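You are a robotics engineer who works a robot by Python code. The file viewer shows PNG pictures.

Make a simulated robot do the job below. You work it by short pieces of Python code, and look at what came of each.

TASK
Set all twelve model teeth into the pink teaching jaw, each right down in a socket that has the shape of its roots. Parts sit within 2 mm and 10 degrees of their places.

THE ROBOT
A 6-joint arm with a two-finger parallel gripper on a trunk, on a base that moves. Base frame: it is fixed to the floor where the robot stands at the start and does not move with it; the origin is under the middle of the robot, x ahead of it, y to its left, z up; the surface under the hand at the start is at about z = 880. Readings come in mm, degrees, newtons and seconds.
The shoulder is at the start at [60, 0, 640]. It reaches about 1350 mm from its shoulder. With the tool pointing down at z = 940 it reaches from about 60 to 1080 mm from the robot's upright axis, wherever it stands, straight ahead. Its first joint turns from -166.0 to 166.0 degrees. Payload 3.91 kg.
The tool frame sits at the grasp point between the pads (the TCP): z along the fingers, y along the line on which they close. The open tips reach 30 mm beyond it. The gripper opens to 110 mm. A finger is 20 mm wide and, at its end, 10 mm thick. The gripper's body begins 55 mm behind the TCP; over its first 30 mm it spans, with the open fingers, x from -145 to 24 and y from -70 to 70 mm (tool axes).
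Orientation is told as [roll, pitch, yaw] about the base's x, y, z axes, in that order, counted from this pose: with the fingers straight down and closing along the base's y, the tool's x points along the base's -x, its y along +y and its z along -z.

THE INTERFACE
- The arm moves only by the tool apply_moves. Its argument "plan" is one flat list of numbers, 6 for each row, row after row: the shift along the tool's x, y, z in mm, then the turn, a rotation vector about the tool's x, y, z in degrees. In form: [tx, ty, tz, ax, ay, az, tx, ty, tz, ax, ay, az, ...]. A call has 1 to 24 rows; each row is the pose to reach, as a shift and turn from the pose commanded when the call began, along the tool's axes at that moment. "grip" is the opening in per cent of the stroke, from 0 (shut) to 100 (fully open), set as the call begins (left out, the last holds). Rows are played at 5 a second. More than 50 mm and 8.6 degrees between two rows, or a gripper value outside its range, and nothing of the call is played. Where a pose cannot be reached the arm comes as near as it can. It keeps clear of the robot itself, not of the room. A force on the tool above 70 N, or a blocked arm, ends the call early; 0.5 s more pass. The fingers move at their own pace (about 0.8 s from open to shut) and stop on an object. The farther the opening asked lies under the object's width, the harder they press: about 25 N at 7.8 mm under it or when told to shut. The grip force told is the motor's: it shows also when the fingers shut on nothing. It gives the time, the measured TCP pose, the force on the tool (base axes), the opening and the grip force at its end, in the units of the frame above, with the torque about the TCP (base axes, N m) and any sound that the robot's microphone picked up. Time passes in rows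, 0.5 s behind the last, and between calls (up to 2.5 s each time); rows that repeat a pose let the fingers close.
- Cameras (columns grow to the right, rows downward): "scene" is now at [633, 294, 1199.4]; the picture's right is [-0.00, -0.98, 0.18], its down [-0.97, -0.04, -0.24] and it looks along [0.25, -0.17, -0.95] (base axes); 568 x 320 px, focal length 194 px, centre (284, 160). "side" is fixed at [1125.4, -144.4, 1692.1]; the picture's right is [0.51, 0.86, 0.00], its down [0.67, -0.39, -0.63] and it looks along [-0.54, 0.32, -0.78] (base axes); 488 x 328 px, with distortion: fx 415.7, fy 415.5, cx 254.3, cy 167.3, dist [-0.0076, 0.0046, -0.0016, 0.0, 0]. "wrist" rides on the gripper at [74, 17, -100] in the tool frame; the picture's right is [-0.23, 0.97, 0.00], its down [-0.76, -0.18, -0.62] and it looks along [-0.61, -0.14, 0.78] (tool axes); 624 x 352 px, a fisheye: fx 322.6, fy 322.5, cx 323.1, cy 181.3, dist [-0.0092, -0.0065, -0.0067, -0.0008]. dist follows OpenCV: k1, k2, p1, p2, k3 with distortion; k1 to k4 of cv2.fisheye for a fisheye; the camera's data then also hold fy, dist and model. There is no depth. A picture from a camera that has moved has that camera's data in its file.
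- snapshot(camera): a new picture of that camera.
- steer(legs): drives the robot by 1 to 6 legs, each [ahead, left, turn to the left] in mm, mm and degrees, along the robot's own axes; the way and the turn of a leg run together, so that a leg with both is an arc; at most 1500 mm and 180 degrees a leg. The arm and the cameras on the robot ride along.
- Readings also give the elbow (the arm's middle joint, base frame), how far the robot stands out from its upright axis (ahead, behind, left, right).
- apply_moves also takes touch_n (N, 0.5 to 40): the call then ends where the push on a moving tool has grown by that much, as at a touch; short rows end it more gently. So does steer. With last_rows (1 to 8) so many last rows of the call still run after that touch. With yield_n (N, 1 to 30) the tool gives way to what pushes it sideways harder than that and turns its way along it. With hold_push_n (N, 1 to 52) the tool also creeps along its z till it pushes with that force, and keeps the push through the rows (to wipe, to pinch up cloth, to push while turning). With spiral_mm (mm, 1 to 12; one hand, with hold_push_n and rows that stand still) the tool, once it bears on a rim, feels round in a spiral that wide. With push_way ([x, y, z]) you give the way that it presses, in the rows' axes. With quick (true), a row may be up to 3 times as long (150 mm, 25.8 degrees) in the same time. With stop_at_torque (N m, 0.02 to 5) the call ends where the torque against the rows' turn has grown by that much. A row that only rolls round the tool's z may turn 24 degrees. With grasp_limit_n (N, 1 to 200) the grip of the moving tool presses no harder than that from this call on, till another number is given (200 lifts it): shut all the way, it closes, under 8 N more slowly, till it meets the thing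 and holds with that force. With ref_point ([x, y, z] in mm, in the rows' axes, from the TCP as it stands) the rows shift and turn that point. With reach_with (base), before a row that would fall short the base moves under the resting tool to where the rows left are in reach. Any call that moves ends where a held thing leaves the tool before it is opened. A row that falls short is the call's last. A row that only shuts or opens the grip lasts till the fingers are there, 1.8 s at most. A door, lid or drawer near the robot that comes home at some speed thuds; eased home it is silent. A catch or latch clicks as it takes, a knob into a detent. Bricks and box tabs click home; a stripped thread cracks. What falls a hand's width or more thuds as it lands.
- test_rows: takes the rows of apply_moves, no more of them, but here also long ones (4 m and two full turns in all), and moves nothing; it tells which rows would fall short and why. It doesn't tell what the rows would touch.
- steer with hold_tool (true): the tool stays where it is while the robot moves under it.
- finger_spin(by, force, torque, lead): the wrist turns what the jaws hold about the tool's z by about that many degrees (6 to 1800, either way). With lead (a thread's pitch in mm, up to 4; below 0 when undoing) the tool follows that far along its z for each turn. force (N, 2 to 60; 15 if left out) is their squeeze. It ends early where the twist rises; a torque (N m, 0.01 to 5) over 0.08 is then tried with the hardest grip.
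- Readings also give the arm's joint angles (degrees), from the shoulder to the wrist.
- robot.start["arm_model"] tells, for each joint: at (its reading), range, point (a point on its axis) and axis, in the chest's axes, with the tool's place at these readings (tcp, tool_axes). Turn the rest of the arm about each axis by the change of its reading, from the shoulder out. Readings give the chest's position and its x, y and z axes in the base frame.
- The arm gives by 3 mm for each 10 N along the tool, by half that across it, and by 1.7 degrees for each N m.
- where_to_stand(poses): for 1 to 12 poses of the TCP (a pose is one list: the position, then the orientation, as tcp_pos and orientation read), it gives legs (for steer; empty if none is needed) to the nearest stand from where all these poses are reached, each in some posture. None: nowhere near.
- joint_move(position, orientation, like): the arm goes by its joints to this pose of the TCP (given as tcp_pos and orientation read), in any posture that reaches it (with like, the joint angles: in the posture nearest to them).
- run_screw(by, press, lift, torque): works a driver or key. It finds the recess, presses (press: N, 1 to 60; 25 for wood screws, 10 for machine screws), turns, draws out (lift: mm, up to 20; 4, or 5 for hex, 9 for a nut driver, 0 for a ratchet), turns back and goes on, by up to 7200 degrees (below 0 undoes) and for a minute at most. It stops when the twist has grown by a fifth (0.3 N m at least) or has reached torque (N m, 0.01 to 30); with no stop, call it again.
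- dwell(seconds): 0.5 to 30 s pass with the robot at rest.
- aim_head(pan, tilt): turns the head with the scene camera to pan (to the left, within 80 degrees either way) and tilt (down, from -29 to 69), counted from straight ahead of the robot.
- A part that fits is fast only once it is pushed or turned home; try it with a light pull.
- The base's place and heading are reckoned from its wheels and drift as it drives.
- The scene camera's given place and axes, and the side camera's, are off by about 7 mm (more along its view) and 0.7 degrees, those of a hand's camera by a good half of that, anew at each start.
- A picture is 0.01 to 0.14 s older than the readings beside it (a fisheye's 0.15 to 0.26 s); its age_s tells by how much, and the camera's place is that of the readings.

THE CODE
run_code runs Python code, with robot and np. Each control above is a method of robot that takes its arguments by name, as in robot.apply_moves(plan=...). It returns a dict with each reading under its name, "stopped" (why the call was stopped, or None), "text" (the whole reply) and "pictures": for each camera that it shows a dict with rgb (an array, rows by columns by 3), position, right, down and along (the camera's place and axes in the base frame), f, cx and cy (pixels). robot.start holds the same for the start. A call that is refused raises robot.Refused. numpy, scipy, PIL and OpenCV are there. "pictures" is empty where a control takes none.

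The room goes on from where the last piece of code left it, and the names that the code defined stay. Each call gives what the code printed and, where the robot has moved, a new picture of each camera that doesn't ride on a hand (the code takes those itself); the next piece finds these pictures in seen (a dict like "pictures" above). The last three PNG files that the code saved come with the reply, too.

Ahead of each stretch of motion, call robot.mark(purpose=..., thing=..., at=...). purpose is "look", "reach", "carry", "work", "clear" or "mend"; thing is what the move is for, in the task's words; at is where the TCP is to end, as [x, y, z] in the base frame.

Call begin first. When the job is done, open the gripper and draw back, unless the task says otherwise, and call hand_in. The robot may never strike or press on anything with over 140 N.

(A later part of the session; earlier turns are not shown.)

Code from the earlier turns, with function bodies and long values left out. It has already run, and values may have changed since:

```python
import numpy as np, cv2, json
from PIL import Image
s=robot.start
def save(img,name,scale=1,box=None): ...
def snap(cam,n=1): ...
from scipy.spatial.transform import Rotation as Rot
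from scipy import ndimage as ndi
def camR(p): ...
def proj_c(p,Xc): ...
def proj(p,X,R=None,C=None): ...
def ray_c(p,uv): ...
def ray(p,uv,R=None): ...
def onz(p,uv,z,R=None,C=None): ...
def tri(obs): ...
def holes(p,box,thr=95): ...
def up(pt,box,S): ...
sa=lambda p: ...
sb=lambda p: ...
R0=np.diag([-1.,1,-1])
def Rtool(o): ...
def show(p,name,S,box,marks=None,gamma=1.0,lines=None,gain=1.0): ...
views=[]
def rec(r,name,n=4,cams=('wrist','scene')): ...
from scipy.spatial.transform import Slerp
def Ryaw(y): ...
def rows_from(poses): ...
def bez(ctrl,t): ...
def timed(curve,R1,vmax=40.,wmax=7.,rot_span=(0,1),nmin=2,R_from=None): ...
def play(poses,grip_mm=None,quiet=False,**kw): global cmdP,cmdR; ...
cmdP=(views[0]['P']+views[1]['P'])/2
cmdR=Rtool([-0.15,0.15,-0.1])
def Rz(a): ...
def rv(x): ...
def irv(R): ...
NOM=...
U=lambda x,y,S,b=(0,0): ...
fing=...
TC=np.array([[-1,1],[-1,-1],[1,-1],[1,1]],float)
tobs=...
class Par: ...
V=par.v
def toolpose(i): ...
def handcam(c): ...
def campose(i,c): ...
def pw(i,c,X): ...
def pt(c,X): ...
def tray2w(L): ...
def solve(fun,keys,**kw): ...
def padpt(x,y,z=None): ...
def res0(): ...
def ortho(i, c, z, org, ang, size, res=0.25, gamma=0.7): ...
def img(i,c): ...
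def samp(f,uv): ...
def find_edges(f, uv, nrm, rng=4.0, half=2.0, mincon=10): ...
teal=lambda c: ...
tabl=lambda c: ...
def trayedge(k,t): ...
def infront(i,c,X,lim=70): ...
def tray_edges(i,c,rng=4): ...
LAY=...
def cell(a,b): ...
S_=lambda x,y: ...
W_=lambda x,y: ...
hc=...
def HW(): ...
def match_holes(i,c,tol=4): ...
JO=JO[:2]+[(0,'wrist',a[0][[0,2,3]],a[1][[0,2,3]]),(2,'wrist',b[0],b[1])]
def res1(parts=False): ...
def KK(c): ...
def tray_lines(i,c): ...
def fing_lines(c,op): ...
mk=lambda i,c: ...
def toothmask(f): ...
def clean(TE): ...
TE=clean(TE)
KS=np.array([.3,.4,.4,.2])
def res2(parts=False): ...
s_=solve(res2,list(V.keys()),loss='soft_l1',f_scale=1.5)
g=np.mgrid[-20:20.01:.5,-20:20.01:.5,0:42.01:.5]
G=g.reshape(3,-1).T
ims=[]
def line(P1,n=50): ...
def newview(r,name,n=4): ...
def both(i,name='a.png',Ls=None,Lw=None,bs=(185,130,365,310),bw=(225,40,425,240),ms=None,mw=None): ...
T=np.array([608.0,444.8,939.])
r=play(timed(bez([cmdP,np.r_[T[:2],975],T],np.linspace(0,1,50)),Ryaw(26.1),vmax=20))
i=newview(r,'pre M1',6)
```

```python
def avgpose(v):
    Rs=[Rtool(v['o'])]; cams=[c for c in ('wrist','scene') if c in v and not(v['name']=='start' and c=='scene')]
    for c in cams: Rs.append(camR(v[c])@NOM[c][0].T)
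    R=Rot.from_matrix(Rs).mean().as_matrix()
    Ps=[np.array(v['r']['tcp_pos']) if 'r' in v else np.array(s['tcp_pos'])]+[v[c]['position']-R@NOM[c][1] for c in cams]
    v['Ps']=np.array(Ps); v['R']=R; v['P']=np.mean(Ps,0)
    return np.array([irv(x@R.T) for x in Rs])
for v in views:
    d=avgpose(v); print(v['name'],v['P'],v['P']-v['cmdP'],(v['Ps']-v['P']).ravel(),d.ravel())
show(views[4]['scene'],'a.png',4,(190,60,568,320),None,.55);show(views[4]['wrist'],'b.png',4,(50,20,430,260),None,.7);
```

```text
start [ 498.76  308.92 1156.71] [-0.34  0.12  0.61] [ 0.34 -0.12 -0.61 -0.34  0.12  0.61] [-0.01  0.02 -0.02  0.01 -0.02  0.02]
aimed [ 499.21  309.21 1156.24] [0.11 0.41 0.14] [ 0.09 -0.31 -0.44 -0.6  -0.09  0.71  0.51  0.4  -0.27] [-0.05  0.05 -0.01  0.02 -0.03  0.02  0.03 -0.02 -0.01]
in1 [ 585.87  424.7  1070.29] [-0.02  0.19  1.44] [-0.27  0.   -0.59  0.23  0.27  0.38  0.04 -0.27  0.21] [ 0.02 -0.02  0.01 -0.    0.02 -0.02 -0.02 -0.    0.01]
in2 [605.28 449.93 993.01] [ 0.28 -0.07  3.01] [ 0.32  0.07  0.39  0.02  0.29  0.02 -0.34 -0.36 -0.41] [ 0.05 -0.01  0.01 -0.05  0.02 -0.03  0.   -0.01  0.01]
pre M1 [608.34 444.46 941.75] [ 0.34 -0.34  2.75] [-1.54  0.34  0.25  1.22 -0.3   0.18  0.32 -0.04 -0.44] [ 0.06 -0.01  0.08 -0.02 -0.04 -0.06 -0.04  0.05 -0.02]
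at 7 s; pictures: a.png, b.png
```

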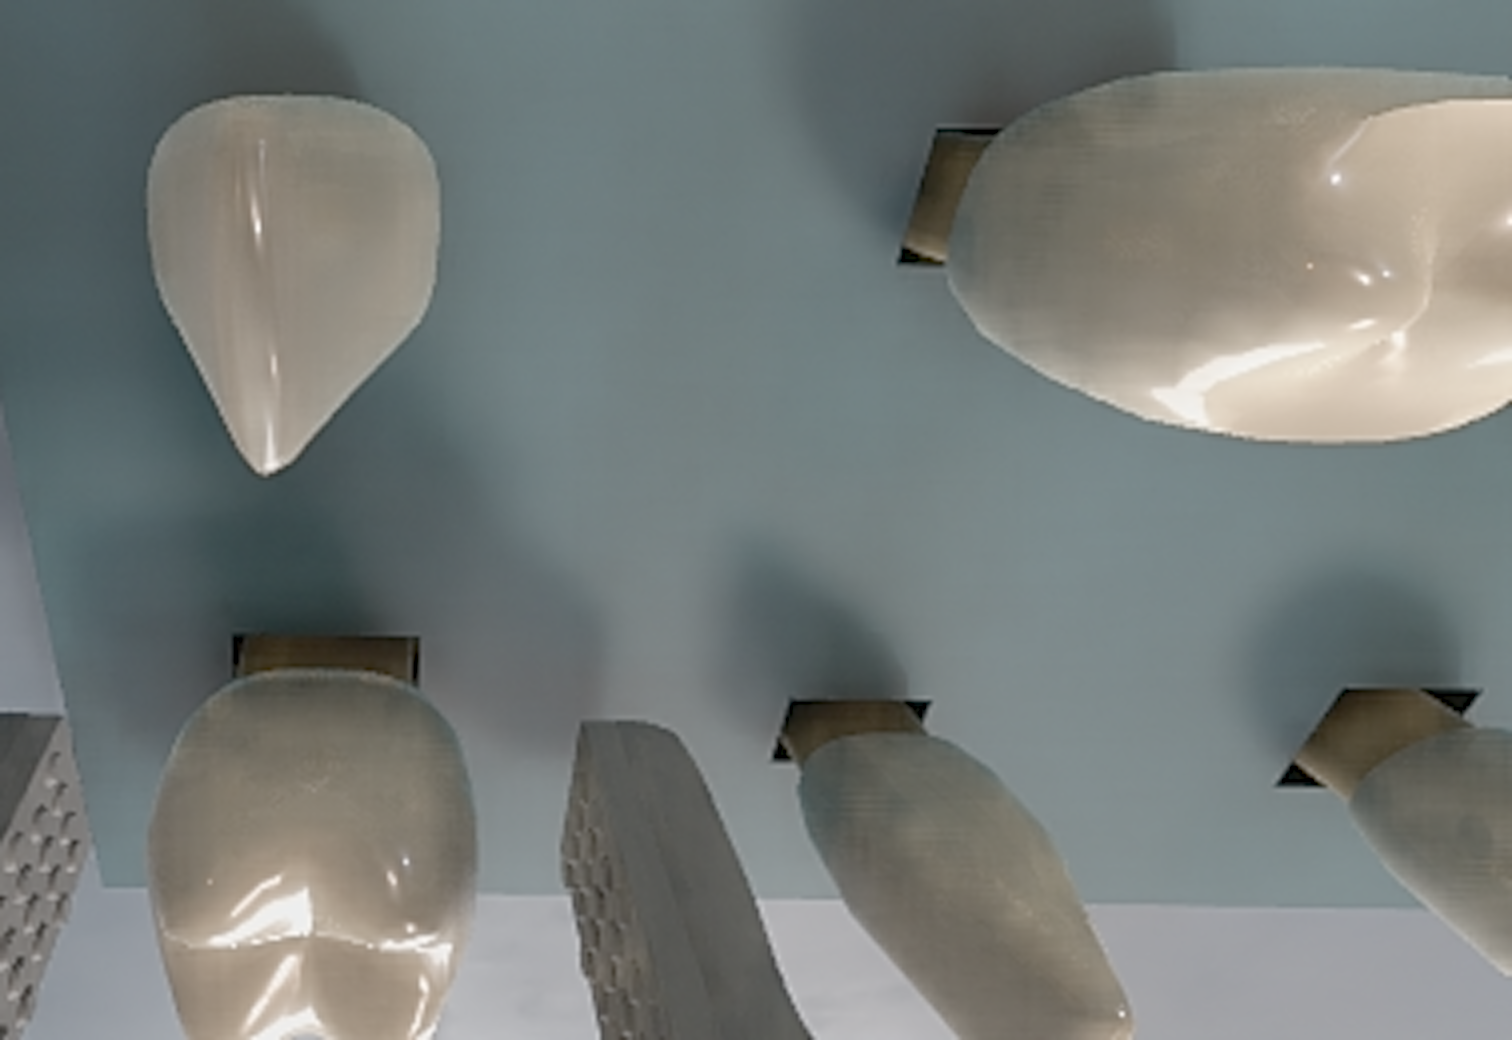

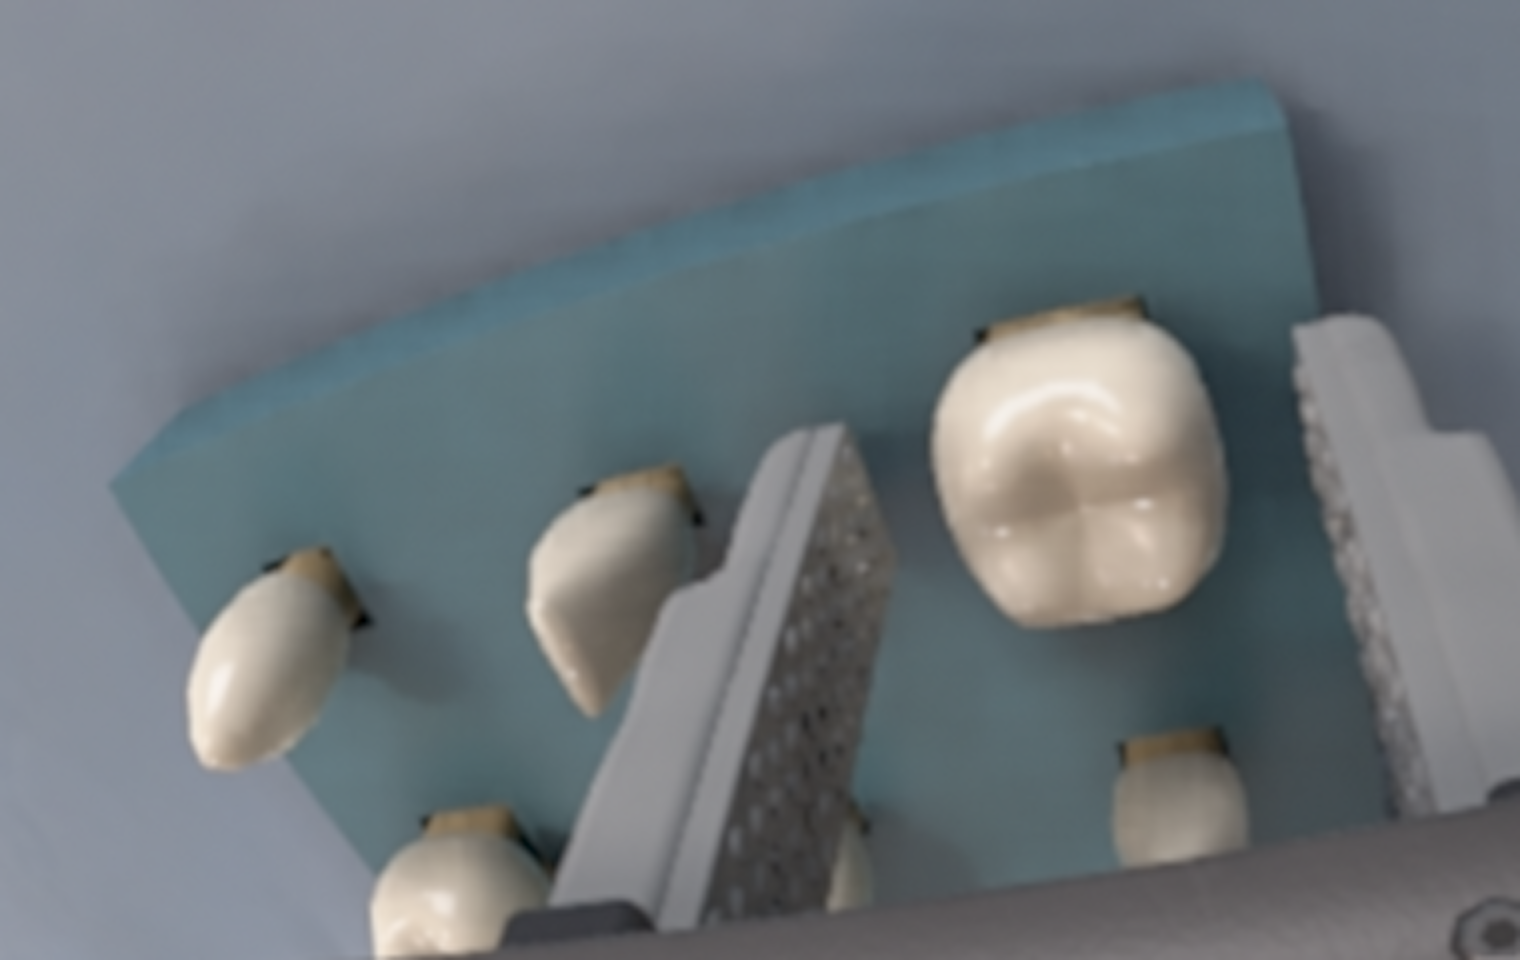

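```python
S_=lambda x,y:U(x,y,4,(190,60)); W_=lambda x,y:U(x,y,4,(50,20))
hc+=[(4,'scene',(0,1),(1,1),S_(232,634)),(4,'scene',(0,1),(1,-1),S_(421,636)),
(4,'scene',(0,0),(1,1),S_(790,699)),(4,'scene',(0,0),(1,-1),S_(934,701)),(4,'scene',(0,0),(-1,1),S_(770,762)),
(4,'scene',(0,-1),(1,1),S_(1343,688)),(4,'scene',(0,-1),(1,-1),S_(1486,689)),(4,'scene',(0,-1),(-1,1),S_(1273,786)),
(4,'scene',(1,0),(1,1),S_(936,128)),(4,'scene',(1,0),(-1,1),S_(896,265)),
(4,'wrist',(0,1),(-1,-1),W_(973,331)),(4,'wrist',(0,1),(-1,1),W_(1145,294)),(4,'wrist',(0,0),(-1,-1),W_(576,490)),(4,'wrist',(0,0),(1,1),W_(706,524)),
(4,'wrist',(0,-1),(-1,-1),W_(261,567)),(4,'wrist',(0,-1),(1,1),W_(373,623)),(4,'wrist',(1,1),(-1,-1),W_(1115,742)),(4,'wrist',(1,1),(-1,1),W_(1224,725)),(4,'wrist',(1,-1),(-1,-1),W_(419,817)),(4,'wrist',(1,0),(1,1),W_(872,832))]
tobs+=[(4,'scene',0,S_(103,886)),(4,'wrist',0,W_(1286,126)),(4,'wrist',1,W_(108,485))]
def res2(parts=False):
    r=res1(True); r['k']=np.concatenate([(V['k_'+c]-[0,-.25,-.25,0])/KS for c in ('wrist','scene','side')])
    return r if parts else np.concatenate(list(r.values()))
KS=np.array([1,2,2,1.])
solve(res2,['v4'])
TE+=clean(tray_edges(4,'scene')+tray_edges(4,'wrist'))
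def rep(s_,fun):
    print(s_.cost,{k:(len(x),float(np.sqrt((x**2).mean()).round(2))) for k,x in fun(True).items()})
    print({k:np.round(V[k],2).tolist() for k in V if k!='H'})
for KS in (np.array([.05,.3,.3,.02]),np.array([1,2,2,1.])):
    s_=solve(res2,list(V.keys()),loss='soft_l1',f_scale=1.5); rep(s_,res2)
    print(res1(True)['hc']); print(res1(True)['fing'])
    R,P=toolpose(4); print(tray2w(cell(0,1)),P,R.T@(tray2w(cell(0,1))[0]-P))
```

```text
137.32974521589998 {'fing': (30, 1.14), 'tc': (40, 0.75), 'hc': (76, 0.79), 'te': (413, 0.72), 'jo': (90, 0.22), 'prior': (65, 0.47), 'k': (12, 0.72)}
{'wrist': [0.95, 2.17, 1.25, 0.18, -0.05, 0.19], 'scene': [5.76, -6.45, 1.72, 0.35, -0.47, -0.55], 'scene0': [5.98, -5.3, 0.84, 0.3, -0.36, -0.53], 'side': [-2.26, 0.99, 1.32, -0.06, -0.24, 0.37], 'v0': [0.37, 0.4, -0.17, 0.03, -0.03, 0.11], 'v1': [0.06, 0.21, -0.13, 0.04, 0.01, 0.05], 'v2': [-0.04, -0.37, 0.26, 0.08, 0.01, 0.06], 'v3': [-0.11, -0.25, 0.02, 0.05, 0.04, -0.12], 'tray': [715.86, 430.09, 902.39, 26.07, 120.47, 90.43], 'jz': [921.58], 'pad': [9.49, 1.0, 29.91], 'hM': [13.03, 10.21], 'hI': [4.92, 8.06], 'hC': [7.69, 7.81], 'hP': [5.55, 10.34], 'pitch': [60.29], 'k_wrist': [0.01, -0.26, -0.33, 0.0], 'k_scene': [-0.01, -0.93, -0.54, 0.0], 'k_side': [0.0, -0.26, -0.25, 0.0], 'v4': [0.24, 0.14, -0.57, -0.04, 0.02, 0.0]}
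[ 0.02 -0.49 -1.54 -0.16 -1.02 -0.63 -0.35 -0.34 -0.21  0.59 -1.83 -0.42 -0.94 -0.65 -1.57  0.04 -1.9   0.07 -1.64  0.82 -1.69 -0.38 -0.78 -0.12 -0.02  0.66 -0.24  1.09
  0.1   1.85  0.01  0.98 -1.54  0.84 -1.34  0.68 -0.18  0.41 -1.01  0.8  -0.17 -0.14 -0.39 -0.1   0.26 -0.48  0.42 -0.03 -0.14  0.61  1.48 -0.32  0.89  0.29  0.81 -0.23
  0.17 -0.57 -0.72 -0.47  0.23  0.    1.03 -0.04 -0.33 -0.21  1.48  0.49  0.64  0.42  0.2  -0.21 -0.4   0.33  0.67  0.28]
[ 2.04 -0.96  1.04 -0.92 -2.42 -0.09 -2.47  0.04 -0.79 -0.66 -0.94 -2.13  0.64 -0.2   1.47 -0.4   0.71 -0.4  -0.14 -0.41 -2.06 -0.22 -0.54  0.27 -1.59  0.39  0.52  0.58
  0.    1.35]
[[608.13 444.5  902.39]] [608.58 444.61 941.18] [ 0.54  0.15 38.79]
131.84711906421649 {'fing': (30, 1.08), 'tc': (40, 0.77), 'hc': (76, 0.86), 'te': (413, 0.7), 'jo': (90, 0.22), 'prior': (65, 0.46), 'k': (12, 0.29)}
{'wrist': [1.03, 1.99, 1.32, 0.28, -0.05, 0.18], 'scene': [5.58, -6.6, 1.94, 0.37, -0.51, -0.54], 'scene0': [5.53, -5.9, 1.71, 0.31, -0.4, -0.55], 'side': [-3.08, 1.32, -0.66, -0.06, -0.23, 0.35], 'v0': [0.24, 0.39, 0.05, 0.05, -0.02, 0.1], 'v1': [-0.04, 0.31, -0.08, 0.03, 0.02, 0.06], 'v2': [-0.02, -0.44, 0.28, 0.12, 0.02, 0.04], 'v3': [-0.18, -0.27, 0.05, 0.04, 0.01, -0.12], 'tray': [715.94, 429.96, 902.57, 26.08, 120.52, 90.48], 'jz': [921.69], 'pad': [9.5, 1.03, 29.93], 'hM': [13.04, 10.22], 'hI': [4.93, 8.06], 'hC': [7.67, 7.8], 'hP': [5.55, 10.4], 'pitch': [60.3], 'k_wrist': [0.01, -0.08, -1.19, -0.04], 'k_scene': [-0.4, -1.54, -0.87, 0.03], 'k_side': [0.09, -0.48, -0.13, 0.25], 'v4': [0.29, 0.04, -0.39, -0.04, 0.02, -0.01]}
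[-0.05 -0.42 -1.62 -0.12 -1.2  -0.68 -0.61 -0.41 -0.43  0.57 -2.01 -0.43 -1.18 -0.67 -1.75 -0.15 -2.11  0.23 -1.9   0.96 -1.45 -0.47 -0.8  -0.11 -0.21  0.68 -0.47  1.25
  0.01  1.99 -0.09  1.14 -1.56  0.91 -1.44  0.68 -0.13  0.45 -0.96  0.83 -0.2  -0.19 -0.47 -0.14  0.16 -0.54  0.83  0.1   0.38  0.77  1.8  -0.43  1.04  0.49  0.81 -0.01
  0.03 -0.5  -0.77 -0.43  0.17  0.04  0.95  0.06 -0.23 -0.22  1.46  0.43  0.7   0.49  0.24 -0.14 -0.34  0.25  0.82  0.31]
[ 1.98 -0.95  1.02 -0.86 -2.17 -0.1  -2.22  0.11 -0.66 -0.69 -0.83 -2.24  0.65 -0.12  1.35 -0.37  0.62 -0.33 -0.17 -0.29 -1.87 -0.19 -0.59  0.26 -1.67  0.3   0.52  0.61
 -0.09  1.32]
[[608.19 444.36 902.57]] [608.63 444.51 941.36] [ 0.55  0.11 38.79]
at 7 s; pictures: none, as the robot has not moved
```

```python
KS=np.array([.2,.6,.6,.1])
s_=solve(res2,list(V.keys()),loss='soft_l1',f_scale=1.5)
SOCK={'ML':[0,1],'P2L':[2,3],'P1L':[4,5],'CL':[6],'I2L':[7],'I1L':[8],'I1R':[9],'I2R':[10],'CR':[11],'P1R':[12,13],'P2R':[14,15],'MR':[16,17]}
for k,ids in SOCK.items(): print(k,HW()[ids].mean(0))
r=play([(cmdP+[0,0,-1.],cmdR)]*3,grip_mm=0)
i=newview(r,'grip M1',3); avgpose(views[i]); print(views[i]['P'])
both(i,'a.png',tray_lines(i,'scene'),tray_lines(i,'wrist'))
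```

```text
ML [705.91  84.86 921.51]
P2L [682.85  65.34 921.51]
P1L [666.55  47.37 921.51]
CL [653.49  26.04 921.51]
I2L [646.9    3.4  921.51]
I1L [648.82 -17.97 921.51]
I1R [658.94 -37.01 921.51]
I2R [675.8  -50.11 921.51]
CR [698.33 -57.25 921.51]
P1R [723.19 -58.3  921.51]
P2R [747.16 -54.58 921.51]
MR [776.17 -46.05 921.51]
t 7.7 rows 3 stop None cmd [608.  444.8 938. ] tcp [606.4, 445.2, 942.1] [-0.1, -0.1, 26.2] F [2.1, -0.2, 3.1] T [-0.02, -0.08, 0.01] open 29.3 25.5 {'mean force': [1.05, -0.32, 3.62], "joints allow a turn about the tool's z of": [160.0, -180.0]}
[607.67 445.27 941.88]
at 8 s; pictures: scene, side, a.png
```

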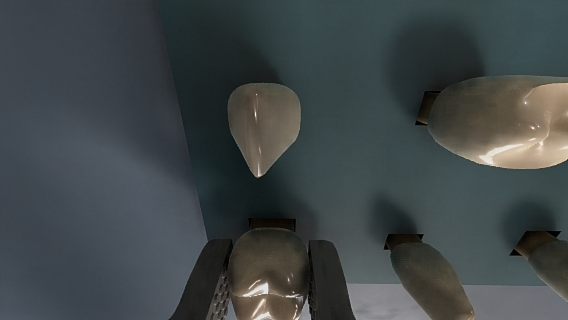

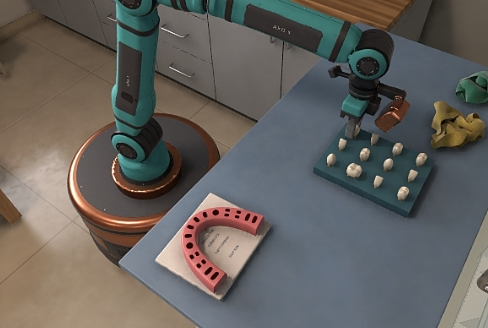

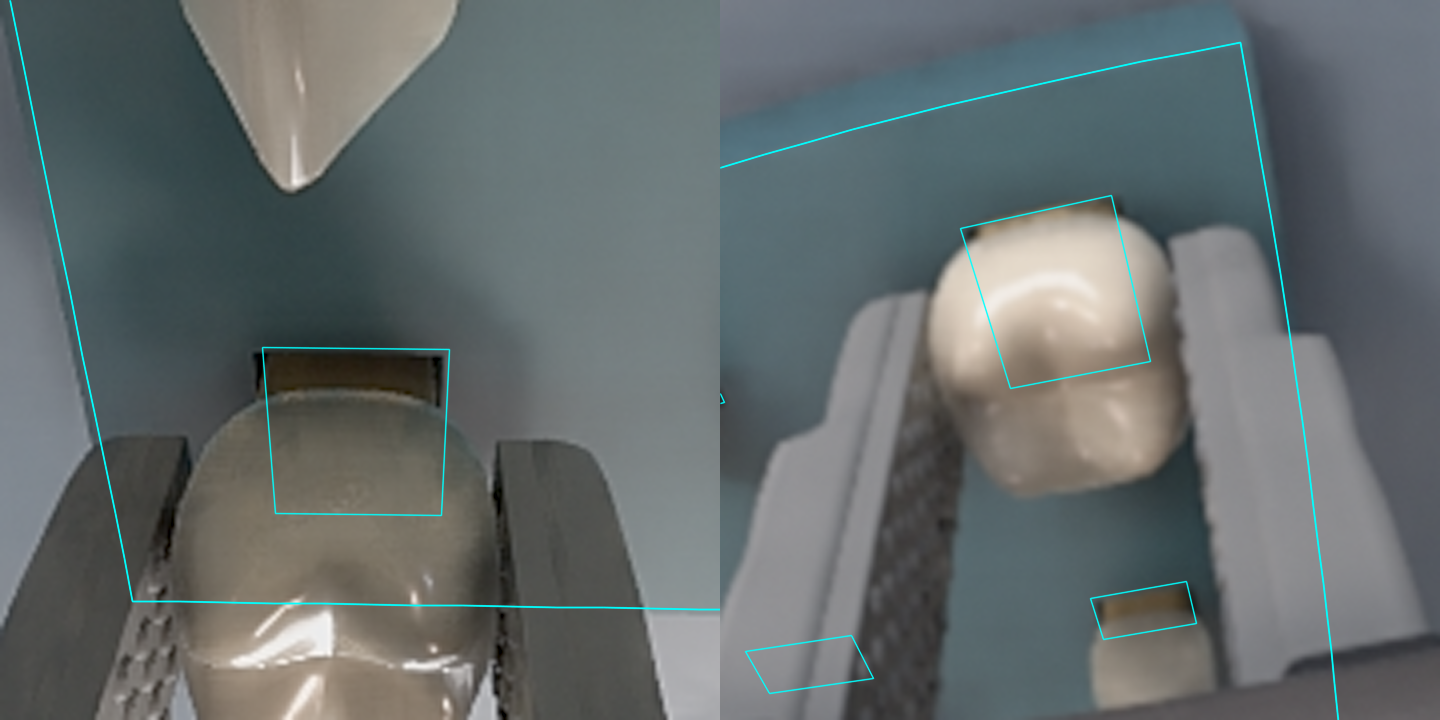

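```python
def arc(P0,P1,up=35.,zt=1030.,down=0.,n=200):
    # straight up, rounded corner, level flight, rounded corner, straight down
    P0=np.array(P0,float);P1=np.array(P1,float)
    d=P1[:2]-P0[:2]; L=np.linalg.norm(d); e=np.r_[d/L,0]; c=min(70,L*.45)
    A=P0+[0,0,up]; B=np.r_[P0[:2],zt]; C=np.r_[P1[:2],zt]; D=P1+[0,0,down]
    t=np.linspace(0,1,n//4)
    return np.vstack([bez([P0,A],t),bez([A,B,B+e*c],t),bez([C-e*c,C,D],t),bez([D,P1],t)])
def timed2(curve,R1,vmax=46.,acc=14.,wmax=8.,rot_span=None,v0=9.,v1=8.,skip=(45,0),lat=16.):
    # speed profile in mm per row with limits on speed, speed change and cornering
    seg=np.linalg.norm(np.diff(curve,axis=0),axis=1); keep=np.r_[True,seg>1e-6]; curve=curve[keep]
    d=np.r_[0,np.cumsum(np.linalg.norm(np.diff(curve,axis=0),axis=1))]; L=d[-1]
    sg=np.linspace(0,L,max(int(L),20)); ds=sg[1]; C=np.stack([np.interp(sg,d,curve[:,k]) for k in range(3)],1)
    Cs=ndi.gaussian_filter1d(np.gradient(C,ds,axis=0),5,axis=0,mode='nearest'); kap=np.linalg.norm(np.gradient(Cs,ds,axis=0),axis=1)+1e-6
    ang=np.degrees(Rot.from_matrix(cmdR.T@R1).magnitude())
    a,b=min(skip[0],L*.5),L-skip[1]; x=np.clip((sg-a)/(b-a),0,1); w=.6*x+.4*(3*x*x-2*x**3)
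    v=np.minimum(np.minimum(vmax,np.sqrt(lat/kap)),wmax/(np.gradient(w,ds)*ang+1e-9)); v[0]=min(v[0],v0*.5); v[-1]=min(v[-1],v1*.5)
    for j in range(1,len(v)): v[j]=min(v[j],np.sqrt(v[j-1]**2+2*acc*ds))
    for j in range(len(v)-2,-1,-1): v[j]=min(v[j],np.sqrt(v[j+1]**2+2*acc*ds))
    tt=np.r_[0,np.cumsum(ds/(.5*(v[1:]+v[:-1])))]; n=int(np.ceil(tt[-1])); assert n<=24,n
    ss=np.interp(np.arange(1,n+1)/n*tt[-1],tt,sg)
    P=np.stack([np.interp(ss,sg,C[:,k]) for k in range(3)],1)
    Rs=Slerp([0,1],Rot.from_matrix([cmdR,R1]))(np.clip(np.interp(ss,sg,w),0,1)).as_matrix()
    return list(zip(P,Rs))
goal=np.r_[HW()[[0,1]].mean(0)[:2],985.]
cv_=arc(cmdP,goal,up=40,zt=1030)
k=168; print(cv_[k])
robot.mark(purpose='carry',thing='molar model tooth',at=[goal[0],goal[1],957.])
r=play(timed2(cv_[:k+1],Ryaw(36.)))
i=newview(r,'carry M1',6); avgpose(views[i]); print(views[i]['P'])
show(views[i]['scene'],'a.png',2.6,(0,0,568,320),pw(i,'scene',HW()),.7);show(views[i]['wrist'],'b.png',3.2,(0,0,450,300),pw(i,'wrist',HW()),.8);
```

```text
[705.91  84.86 985.  ]
t 11.5 rows 14 stop None cmd [705.91  84.86 985.  ] tcp [705.5, 84.5, 988.3] [0.1, -0.1, 36.2] F [-0.2, 0.1, -0.5] T [0.02, 0.0, -0.05] open 29.3 24.9 {"joints allow a turn about the tool's z of": [200.0, -140.0]}
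[706.    84.8  987.66]
at 12 s; pictures: scene, side, a.png, b.png
```

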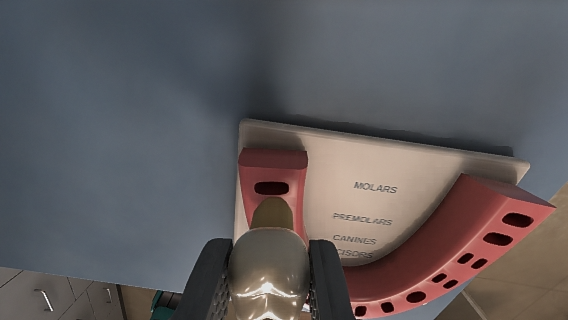

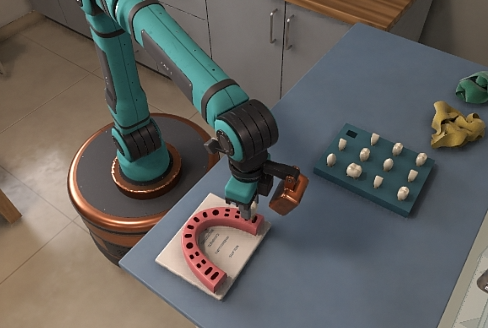

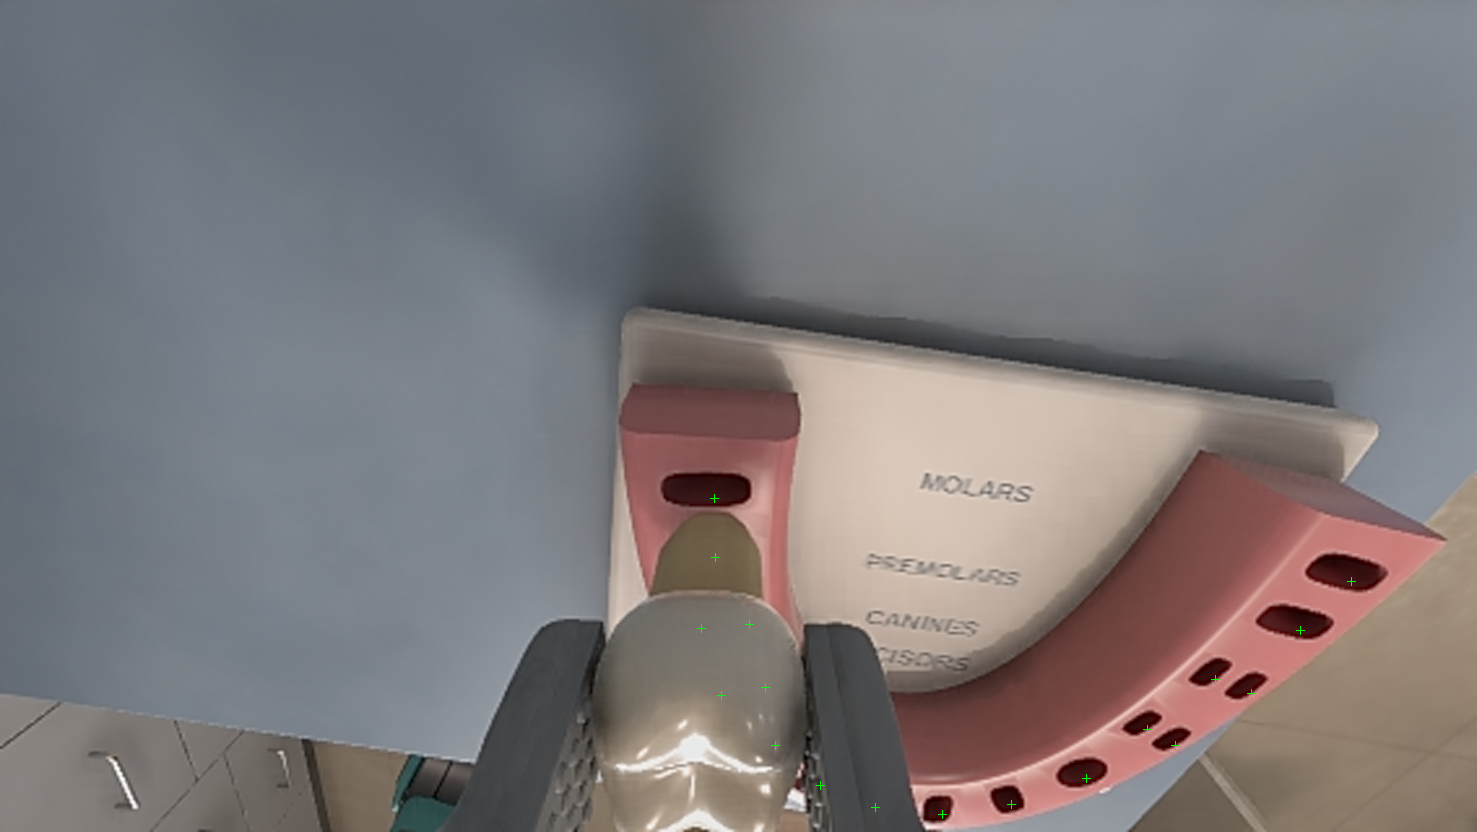

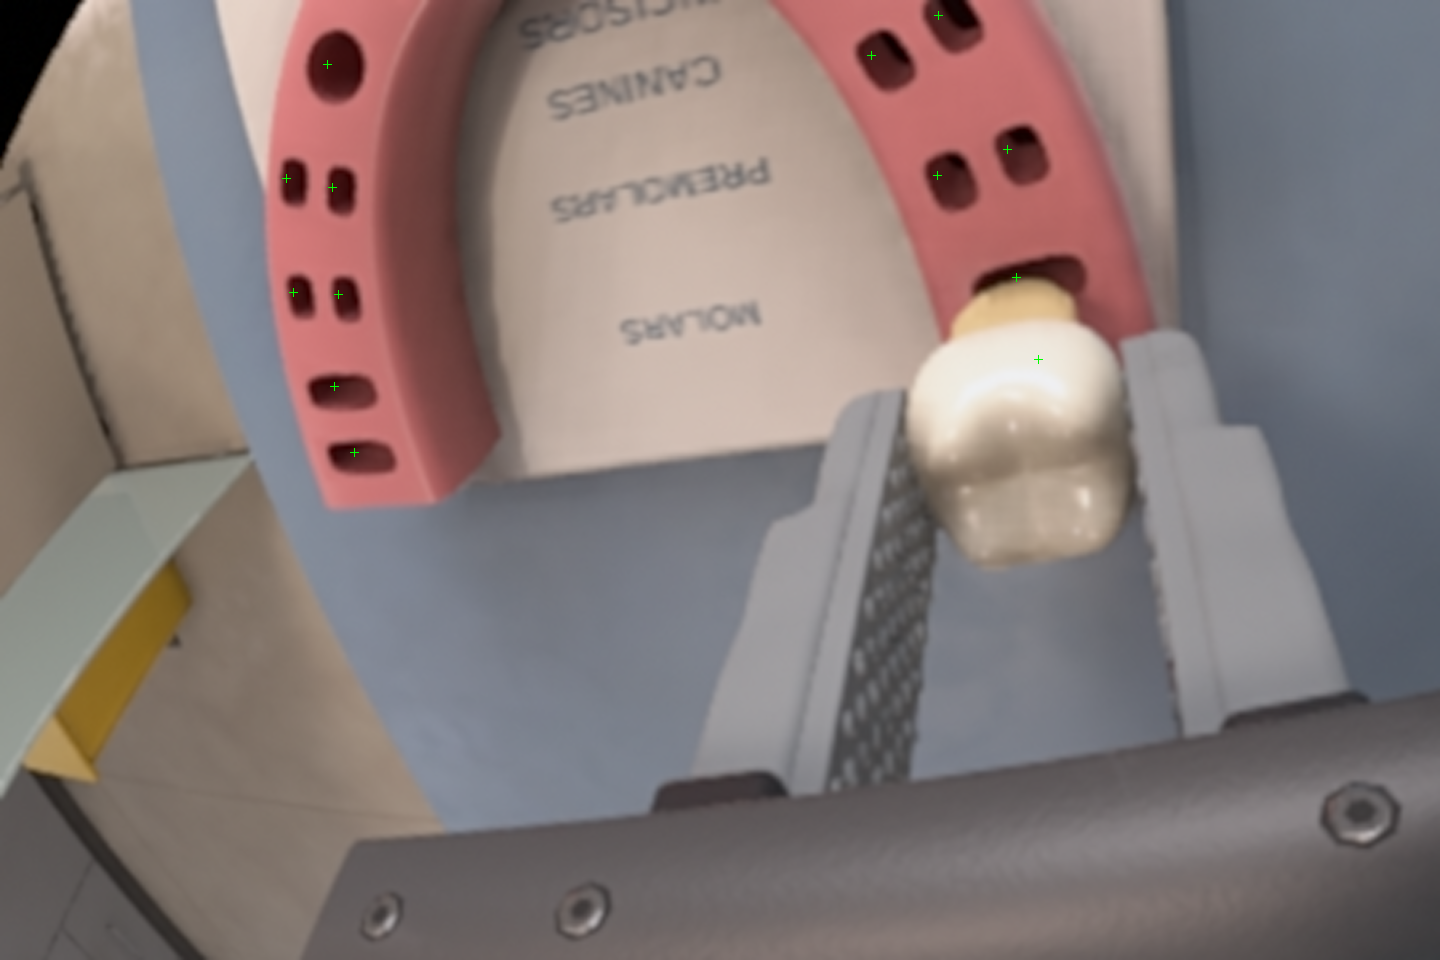

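```python
NAMES=list(SOCK.keys()); TYP=dict(zip(NAMES,'MPPCIIIICPPM'))
Xs=np.array([HW()[SOCK[k]].mean(0) for k in NAMES])
ax=(Xs[:6]-Xs[::-1][:6]).sum(0); ja=np.degrees(np.arctan2(ax[1],ax[0]))-90; org=Xs.mean(0)
Lc=(Xs-org)@Rz(ja); print(ja,org); print(Lc[:,:2].T)
V['jaw']=np.r_[org,ja]
V['sock']=np.c_[(Lc[:6,0]+Lc[::-1][:6,0])/2,(Lc[:6,1]-Lc[::-1][:6,1])/2,[8.2,15,24.6,39,57,78]]
# root offset, half size along the arch, half size across, exponent
V['sM']=np.array([8.4,4.6,10.2,3.]);V['sP']=np.array([6.3,5.3,3.9,3.]);V['sC']=np.array([0,7.6,7.7,2.]);V['sI']=np.array([0,4.8,8.,3.])
V['eb']=np.zeros(2); V['dsock']=np.zeros((12,3))
def sockpose(j):
    x,y,a=V['sock'][j] if j<6 else V['sock'][11-j]*[1,-1,-1]
    x,y,a=np.array([x,y,a])+V['dsock'][j]
    J=V['jaw']; return J[:3]+Rz(J[3])@[x,y,0],J[3]+a
HOLES=[]
for j,k in enumerate(NAMES):
    ty=TYP[k]; sgn=1 if j<6 else -1
    HOLES+= [(j,ty,(sgn,0)),(j,ty,(-sgn,0))] if ty=='M' else [(j,ty,(0,-sgn)),(j,ty,(0,sgn))] if ty=='P' else [(j,ty,(0,0))]
def sellipse(a,b,n,th):
    c,s_=np.cos(th),np.sin(th); rr=(np.abs(c)**n+np.abs(s_)**n)**(-1/n); return np.c_[a*rr*c,b*rr*s_,np.zeros(len(th))]
def hole_pts(h,th):
    j,ty,sg=HOLES[h]; P,a=sockpose(j); o,ha,hb,n=V['s'+ty]
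    return (sellipse(ha,hb,n,th)+[sg[0]*o,sg[1]*o,0])@Rz(a).T+P
def HW():
    out=[]
    for j,ty,sg in HOLES:
        P,a=sockpose(j); o=V['s'+ty][0]; out.append(P+Rz(a)@[sg[0]*o,sg[1]*o,0])
    return np.array(out)
print(np.abs(HW()[:,:2]-V['H']).max())
Hold=V.pop('H'); V.pop('jz')
def hole_edges(i,c,rng=3.,which=range(18),minn=8):
    out=[]; f=img(i,c)
    for h in which:
        th=np.linspace(0,2*np.pi,28,endpoint=False); X=hole_pts(h,th)
        if not infront(i,c,X,62).all(): continue
        uv=pw(i,c,X); tg=pw(i,c,hole_pts(h,th+1e-3))-uv; n=np.c_[-tg[:,1],tg[:,0]]; n/=np.linalg.norm(n,axis=1)[:,None]
        n*=np.sign(((uv-uv.mean(0))*n).sum(1))[:,None]
        q,ok,ci,co=find_edges(f,uv,n,rng,half=2. if c=='scene' else 2.5,mincon=25)
        ok&=(co[:,0]>co[:,1]*1.35)&(co[:,2]>co[:,1]*.88)&(ci[:,0]<co[:,0]*.72)&(ci[:,0]>ci[:,1]*1.4)&(ci[:,2]>ci[:,1]*.8-2)
        if ok.sum()>=minn: out.append((i,c,h,th[ok],q[ok],n[ok]))
    return out
# rough shift first
pp=[('scene',0,U(707,489,2.6)),('scene',17,U(1346,572,2.6)),('scene',11,U(1082,772,2.6)),('wrist',11,U(336,66,3.2)),('wrist',17,U(362,457,3.2)),('wrist',2,U(951,181,3.2)),('wrist',4,U(885,61,3.2))]
solve(lambda:np.concatenate([pw(6,c,HW()[h])[0]-uv for c,h,uv in pp]+[V['v6']/[5,5,5,.2,.2,.3]]),['v6']); print(V['v6'])
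HE=hole_edges(6,'scene')+hole_edges(6,'wrist'); print([(c,h,len(t)) for i,c,h,t,q,n in HE])
def he_res(E,sig=.25):
    return np.concatenate([(((pw(i,c,hole_pts(h,t))-q)*n).sum(1)+V['eb'][int(c=='wrist')])/(sig*2) for i,c,h,t,q,n in E])
def jaw_lines(i,c):
    th=np.linspace(0,2*np.pi,28,endpoint=False); return [pw(i,c,hole_pts(h,th)) for h in range(18) if infront(i,c,hole_pts(h,th)).all()]
VS={}
def res3(parts=False):
    r={}
    r['fing']=np.concatenate([(pt(c,padpt(x,y))[0]-uv)/.8 for c,(x,y),uv in fing])
    r['tc']=np.concatenate([(pw(i,c,tray2w(np.r_[TC[k]*V['tray'][4:6],0]))[0]-uv)/.9 for i,c,k,uv in tobs])
    r['hc']=np.concatenate([(pw(i,c,tray2w(cell(*ab)+np.r_[np.array(sg)*V['h'+LAY[ab]],0]))[0]-uv)/(.4 if c=='scene' else .7) for i,c,ab,sg,uv in hc])
    r['te']=np.concatenate([((pw(i,c,trayedge(k,t))-q)*n).sum(1)/(.25*np.sqrt(max(len(t),3)/3)) for i,c,k,t,q,n in TE])
    X=HW()
    r['jo']=np.concatenate([((pw(i,c,X[ids])-q)/.25).ravel() for i,c,ids,q in JO])
    r['he']=he_res(HE)
    p=[V[k]/[7,7,10,.7,.7,.7] for k in ('scene','scene0','side')]
    p+=[(V['scene']-V['scene0'])/[1,1,1,.15,.15,.15],V['wrist']/[4,4,5,.4,.4,.4],(V['pad']-[9.5,0.8,30])/[1,.7,.4],(V['tray'][4:6]-V['pitch']*[2,1.5])/.2]
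    p+=[V['v%d'%i]/VS.get(i,[.7,.7,.7,.12,.12,.12]) for i in range(len(views))]
    p+=[V['eb']/.3,(V['dsock']/[.05,.05,.2]).ravel(),[V['sock'][:,0].mean()]]
    r['prior']=np.concatenate(p)
    r['k']=np.concatenate([(V['k_'+c]-[0,-.25,-.25,0])/KS for c in ('wrist','scene','side')])
    return r if parts else np.concatenate(list(r.values()))
VS[6]=[2,2,2,.2,.2,.3]
for it in range(2):
    s_=solve(res3,list(V.keys()),loss='soft_l1',f_scale=1.5,max_nfev=15); HE=hole_edges(6,'scene',2)+hole_edges(6,'wrist',2)
rep(s_,res3)
show(views[6]['scene'],'a.png',4.3,(220,130,568,320),None,.7,jaw_lines(6,'scene'));show(views[6]['wrist'],'b.png',5,(70,0,370,170),None,.8,jaw_lines(6,'wrist'));
```

```text
28.23101286449507 [690.34  -7.85 921.51]
[[ 57.57  28.02   5.16 -16.43 -32.95 -41.37 -41.46 -32.8  -16.33   5.08  27.96  57.55]
 [ 74.32  68.03  59.91  47.3   30.47  10.73 -10.84 -30.35 -47.3  -59.98 -68.04 -74.25]]
0.18669189557073196
[-0.38 -2.47  0.59  0.03  0.01 -0.03]
[('scene', 0, 26), ('scene', 9, 17), ('scene', 10, 28), ('scene', 11, 28), ('scene', 12, 28), ('scene', 13, 28), ('scene', 14, 28), ('scene', 15, 28), ('scene', 16, 28), ('scene', 17, 28), ('wrist', 1, 12), ('wrist', 2, 28), ('wrist', 3, 28), ('wrist', 4, 28), ('wrist', 5, 16), ('wrist', 11, 28), ('wrist', 12, 28), ('wrist', 13, 28), ('wrist', 14, 28), ('wrist', 15, 28), ('wrist', 16, 28), ('wrist', 17, 28)]
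132.35335202431168 {'fing': (30, 0.79), 'tc': (40, 0.8), 'hc': (76, 0.79), 'te': (413, 0.65), 'jo': (90, 0.3), 'he': (575, 0.27), 'prior': (116, 0.37), 'k': (12, 0.48)}
{'wrist': [0.63, 1.8, 1.38, 0.03, 0.06, 0.22], 'scene': [5.64, -6.63, 1.97, 0.28, -0.32, -0.6], 'scene0': [5.8, -5.91, 1.26, 0.28, -0.31, -0.58], 'side': [-0.91, 2.52, -1.27, 0.01, -0.35, 0.31], 'v0': [0.13, 0.4, -0.13, 0.01, 0.02, 0.07], 'v1': [0.18, 0.36, -0.33, 0.03, 0.02, 0.05], 'v2': [-0.09, -0.22, 0.16, 0.01, -0.01, 0.05], 'v3': [-0.11, -0.32, 0.2, 0.07, 0.04, -0.12], 'tray': [715.94, 430.22, 902.91, 26.11, 120.53, 90.35], 'pad': [9.51, 1.01, 29.93], 'hM': [13.05, 10.23], 'hI': [4.93, 8.08], 'hC': [7.74, 7.78], 'hP': [5.54, 10.45], 'pitch': [60.31], 'k_wrist': [0.01, -0.18, -0.25, -0.02], 'k_scene': [-0.28, -0.47, -0.68, 0.01], 'k_side': [0.02, -0.43, -0.18, 0.01], 'v4': [0.23, 0.15, -0.14, -0.03, -0.02, 0.0], 'v5': [0.0, -0.0, -0.0, 0.0, 0.0, -0.0], 'v6': [-0.1, -2.62, -0.05, -0.03, -0.04, -0.02], 'jaw': [690.72, -8.06, 921.15, 28.26], 'sock': [[57.83, 74.57, 8.28], [28.1, 68.34, 15.71], [5.15, 60.14, 24.13], [-16.49, 47.51, 21.93], [-33.0, 30.68, 55.22], [-41.58, 10.94, 77.33]], 'sM': [8.24, 4.56, 10.02, 3.18], 'sP': [6.24, 5.31, 3.93, 3.07], 'sC': [3.28, 7.65, 7.64, 2.01], 'sI': [-5.57, 4.69, 7.65, 3.16], 'eb': [-0.19, -0.34], 'dsock': [[-0.01, 0.0, -0.01], [-0.0, -0.0, -0.02], [0.01, 0.01, -0.02], [0.0, -0.0, 0.0], [-0.0, -0.0, -0.0], [0.0, -0.0, 0.0], [-0.0, -0.0, 0.0], [0.0, -0.0, -0.0], [-0.0, -0.0, 0.0], [-0.01, 0.01, -0.02], [0.0, -0.0, -0.02], [0.01, 0.0, -0.01]]}
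at 12 s; pictures: a.png, b.png
```

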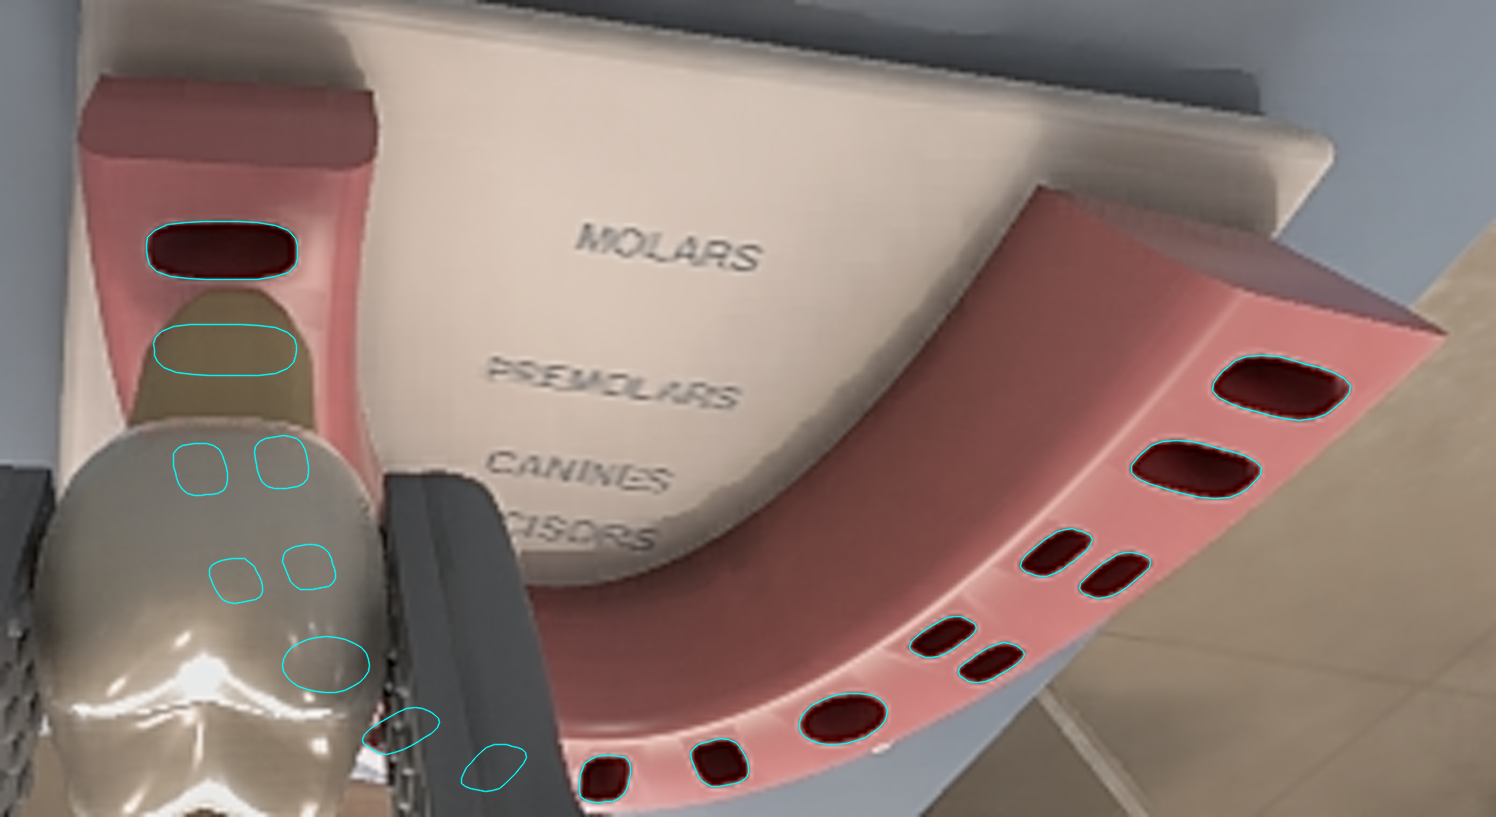

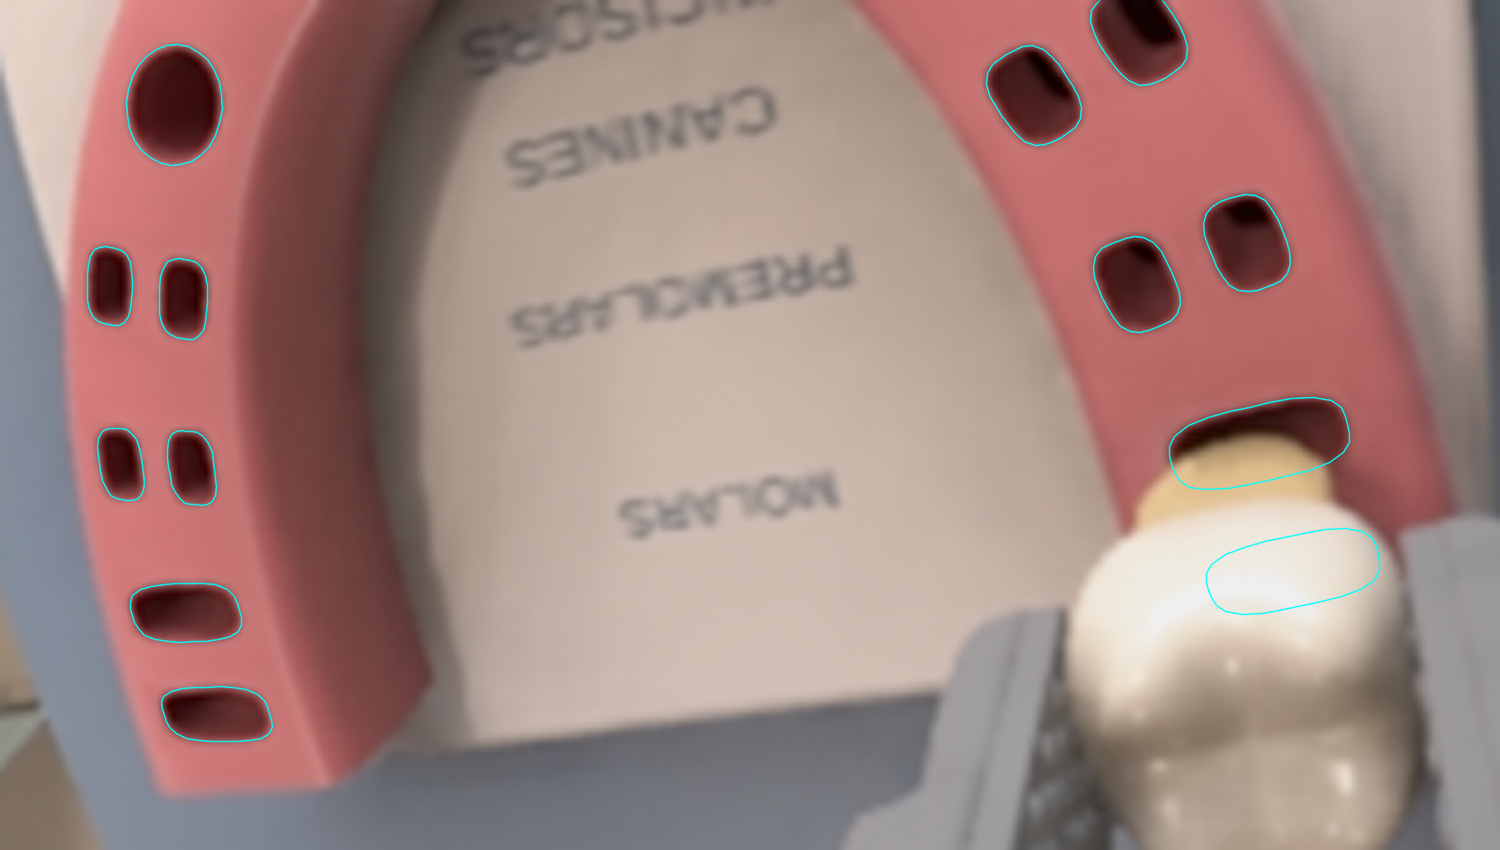

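```python
V['sC'][0]=0;V['sI'][0]=0;V['sock'][3,2]=37.5
def rootscore(f): return (f[...,1]-f[...,2])/(f[...,1]+f[...,2]+8)
def root_contour(i,c,S=6,thr=.10,seed=None):
    f=img(i,c); u0=pt(c,[0,0,45.])[0]; x0,y0=int(u0[0]-45),int(u0[1]-50); sub=f[y0:y0+90,x0:x0+90]
    big=cv2.resize(sub,None,fx=S,fy=S,interpolation=cv2.INTER_CUBIC); sc=rootscore(big)
    return big,sc,(x0,y0)
ims=[]
for c in ('scene','wrist'):
    big,sc,o=root_contour(6,c,7); ims.append(np.vstack([np.clip(big/255,0,1)**.7*255,np.repeat(np.clip(sc*1000,0,255)[...,None],3,2)]))
Image.fromarray(np.hstack(ims).astype(np.uint8)).save('a.png')
R,P=toolpose(6); S0,a0=sockpose(0); print(R.T@(S0-P),a0,Rot.from_matrix(R@R0).as_euler('xyz',degrees=True))
```

```text
[-1.94  1.99 66.47] 36.53329776534969 [ 0.03 -0.07 36.15]
at 12 s; pictures: a.png
```

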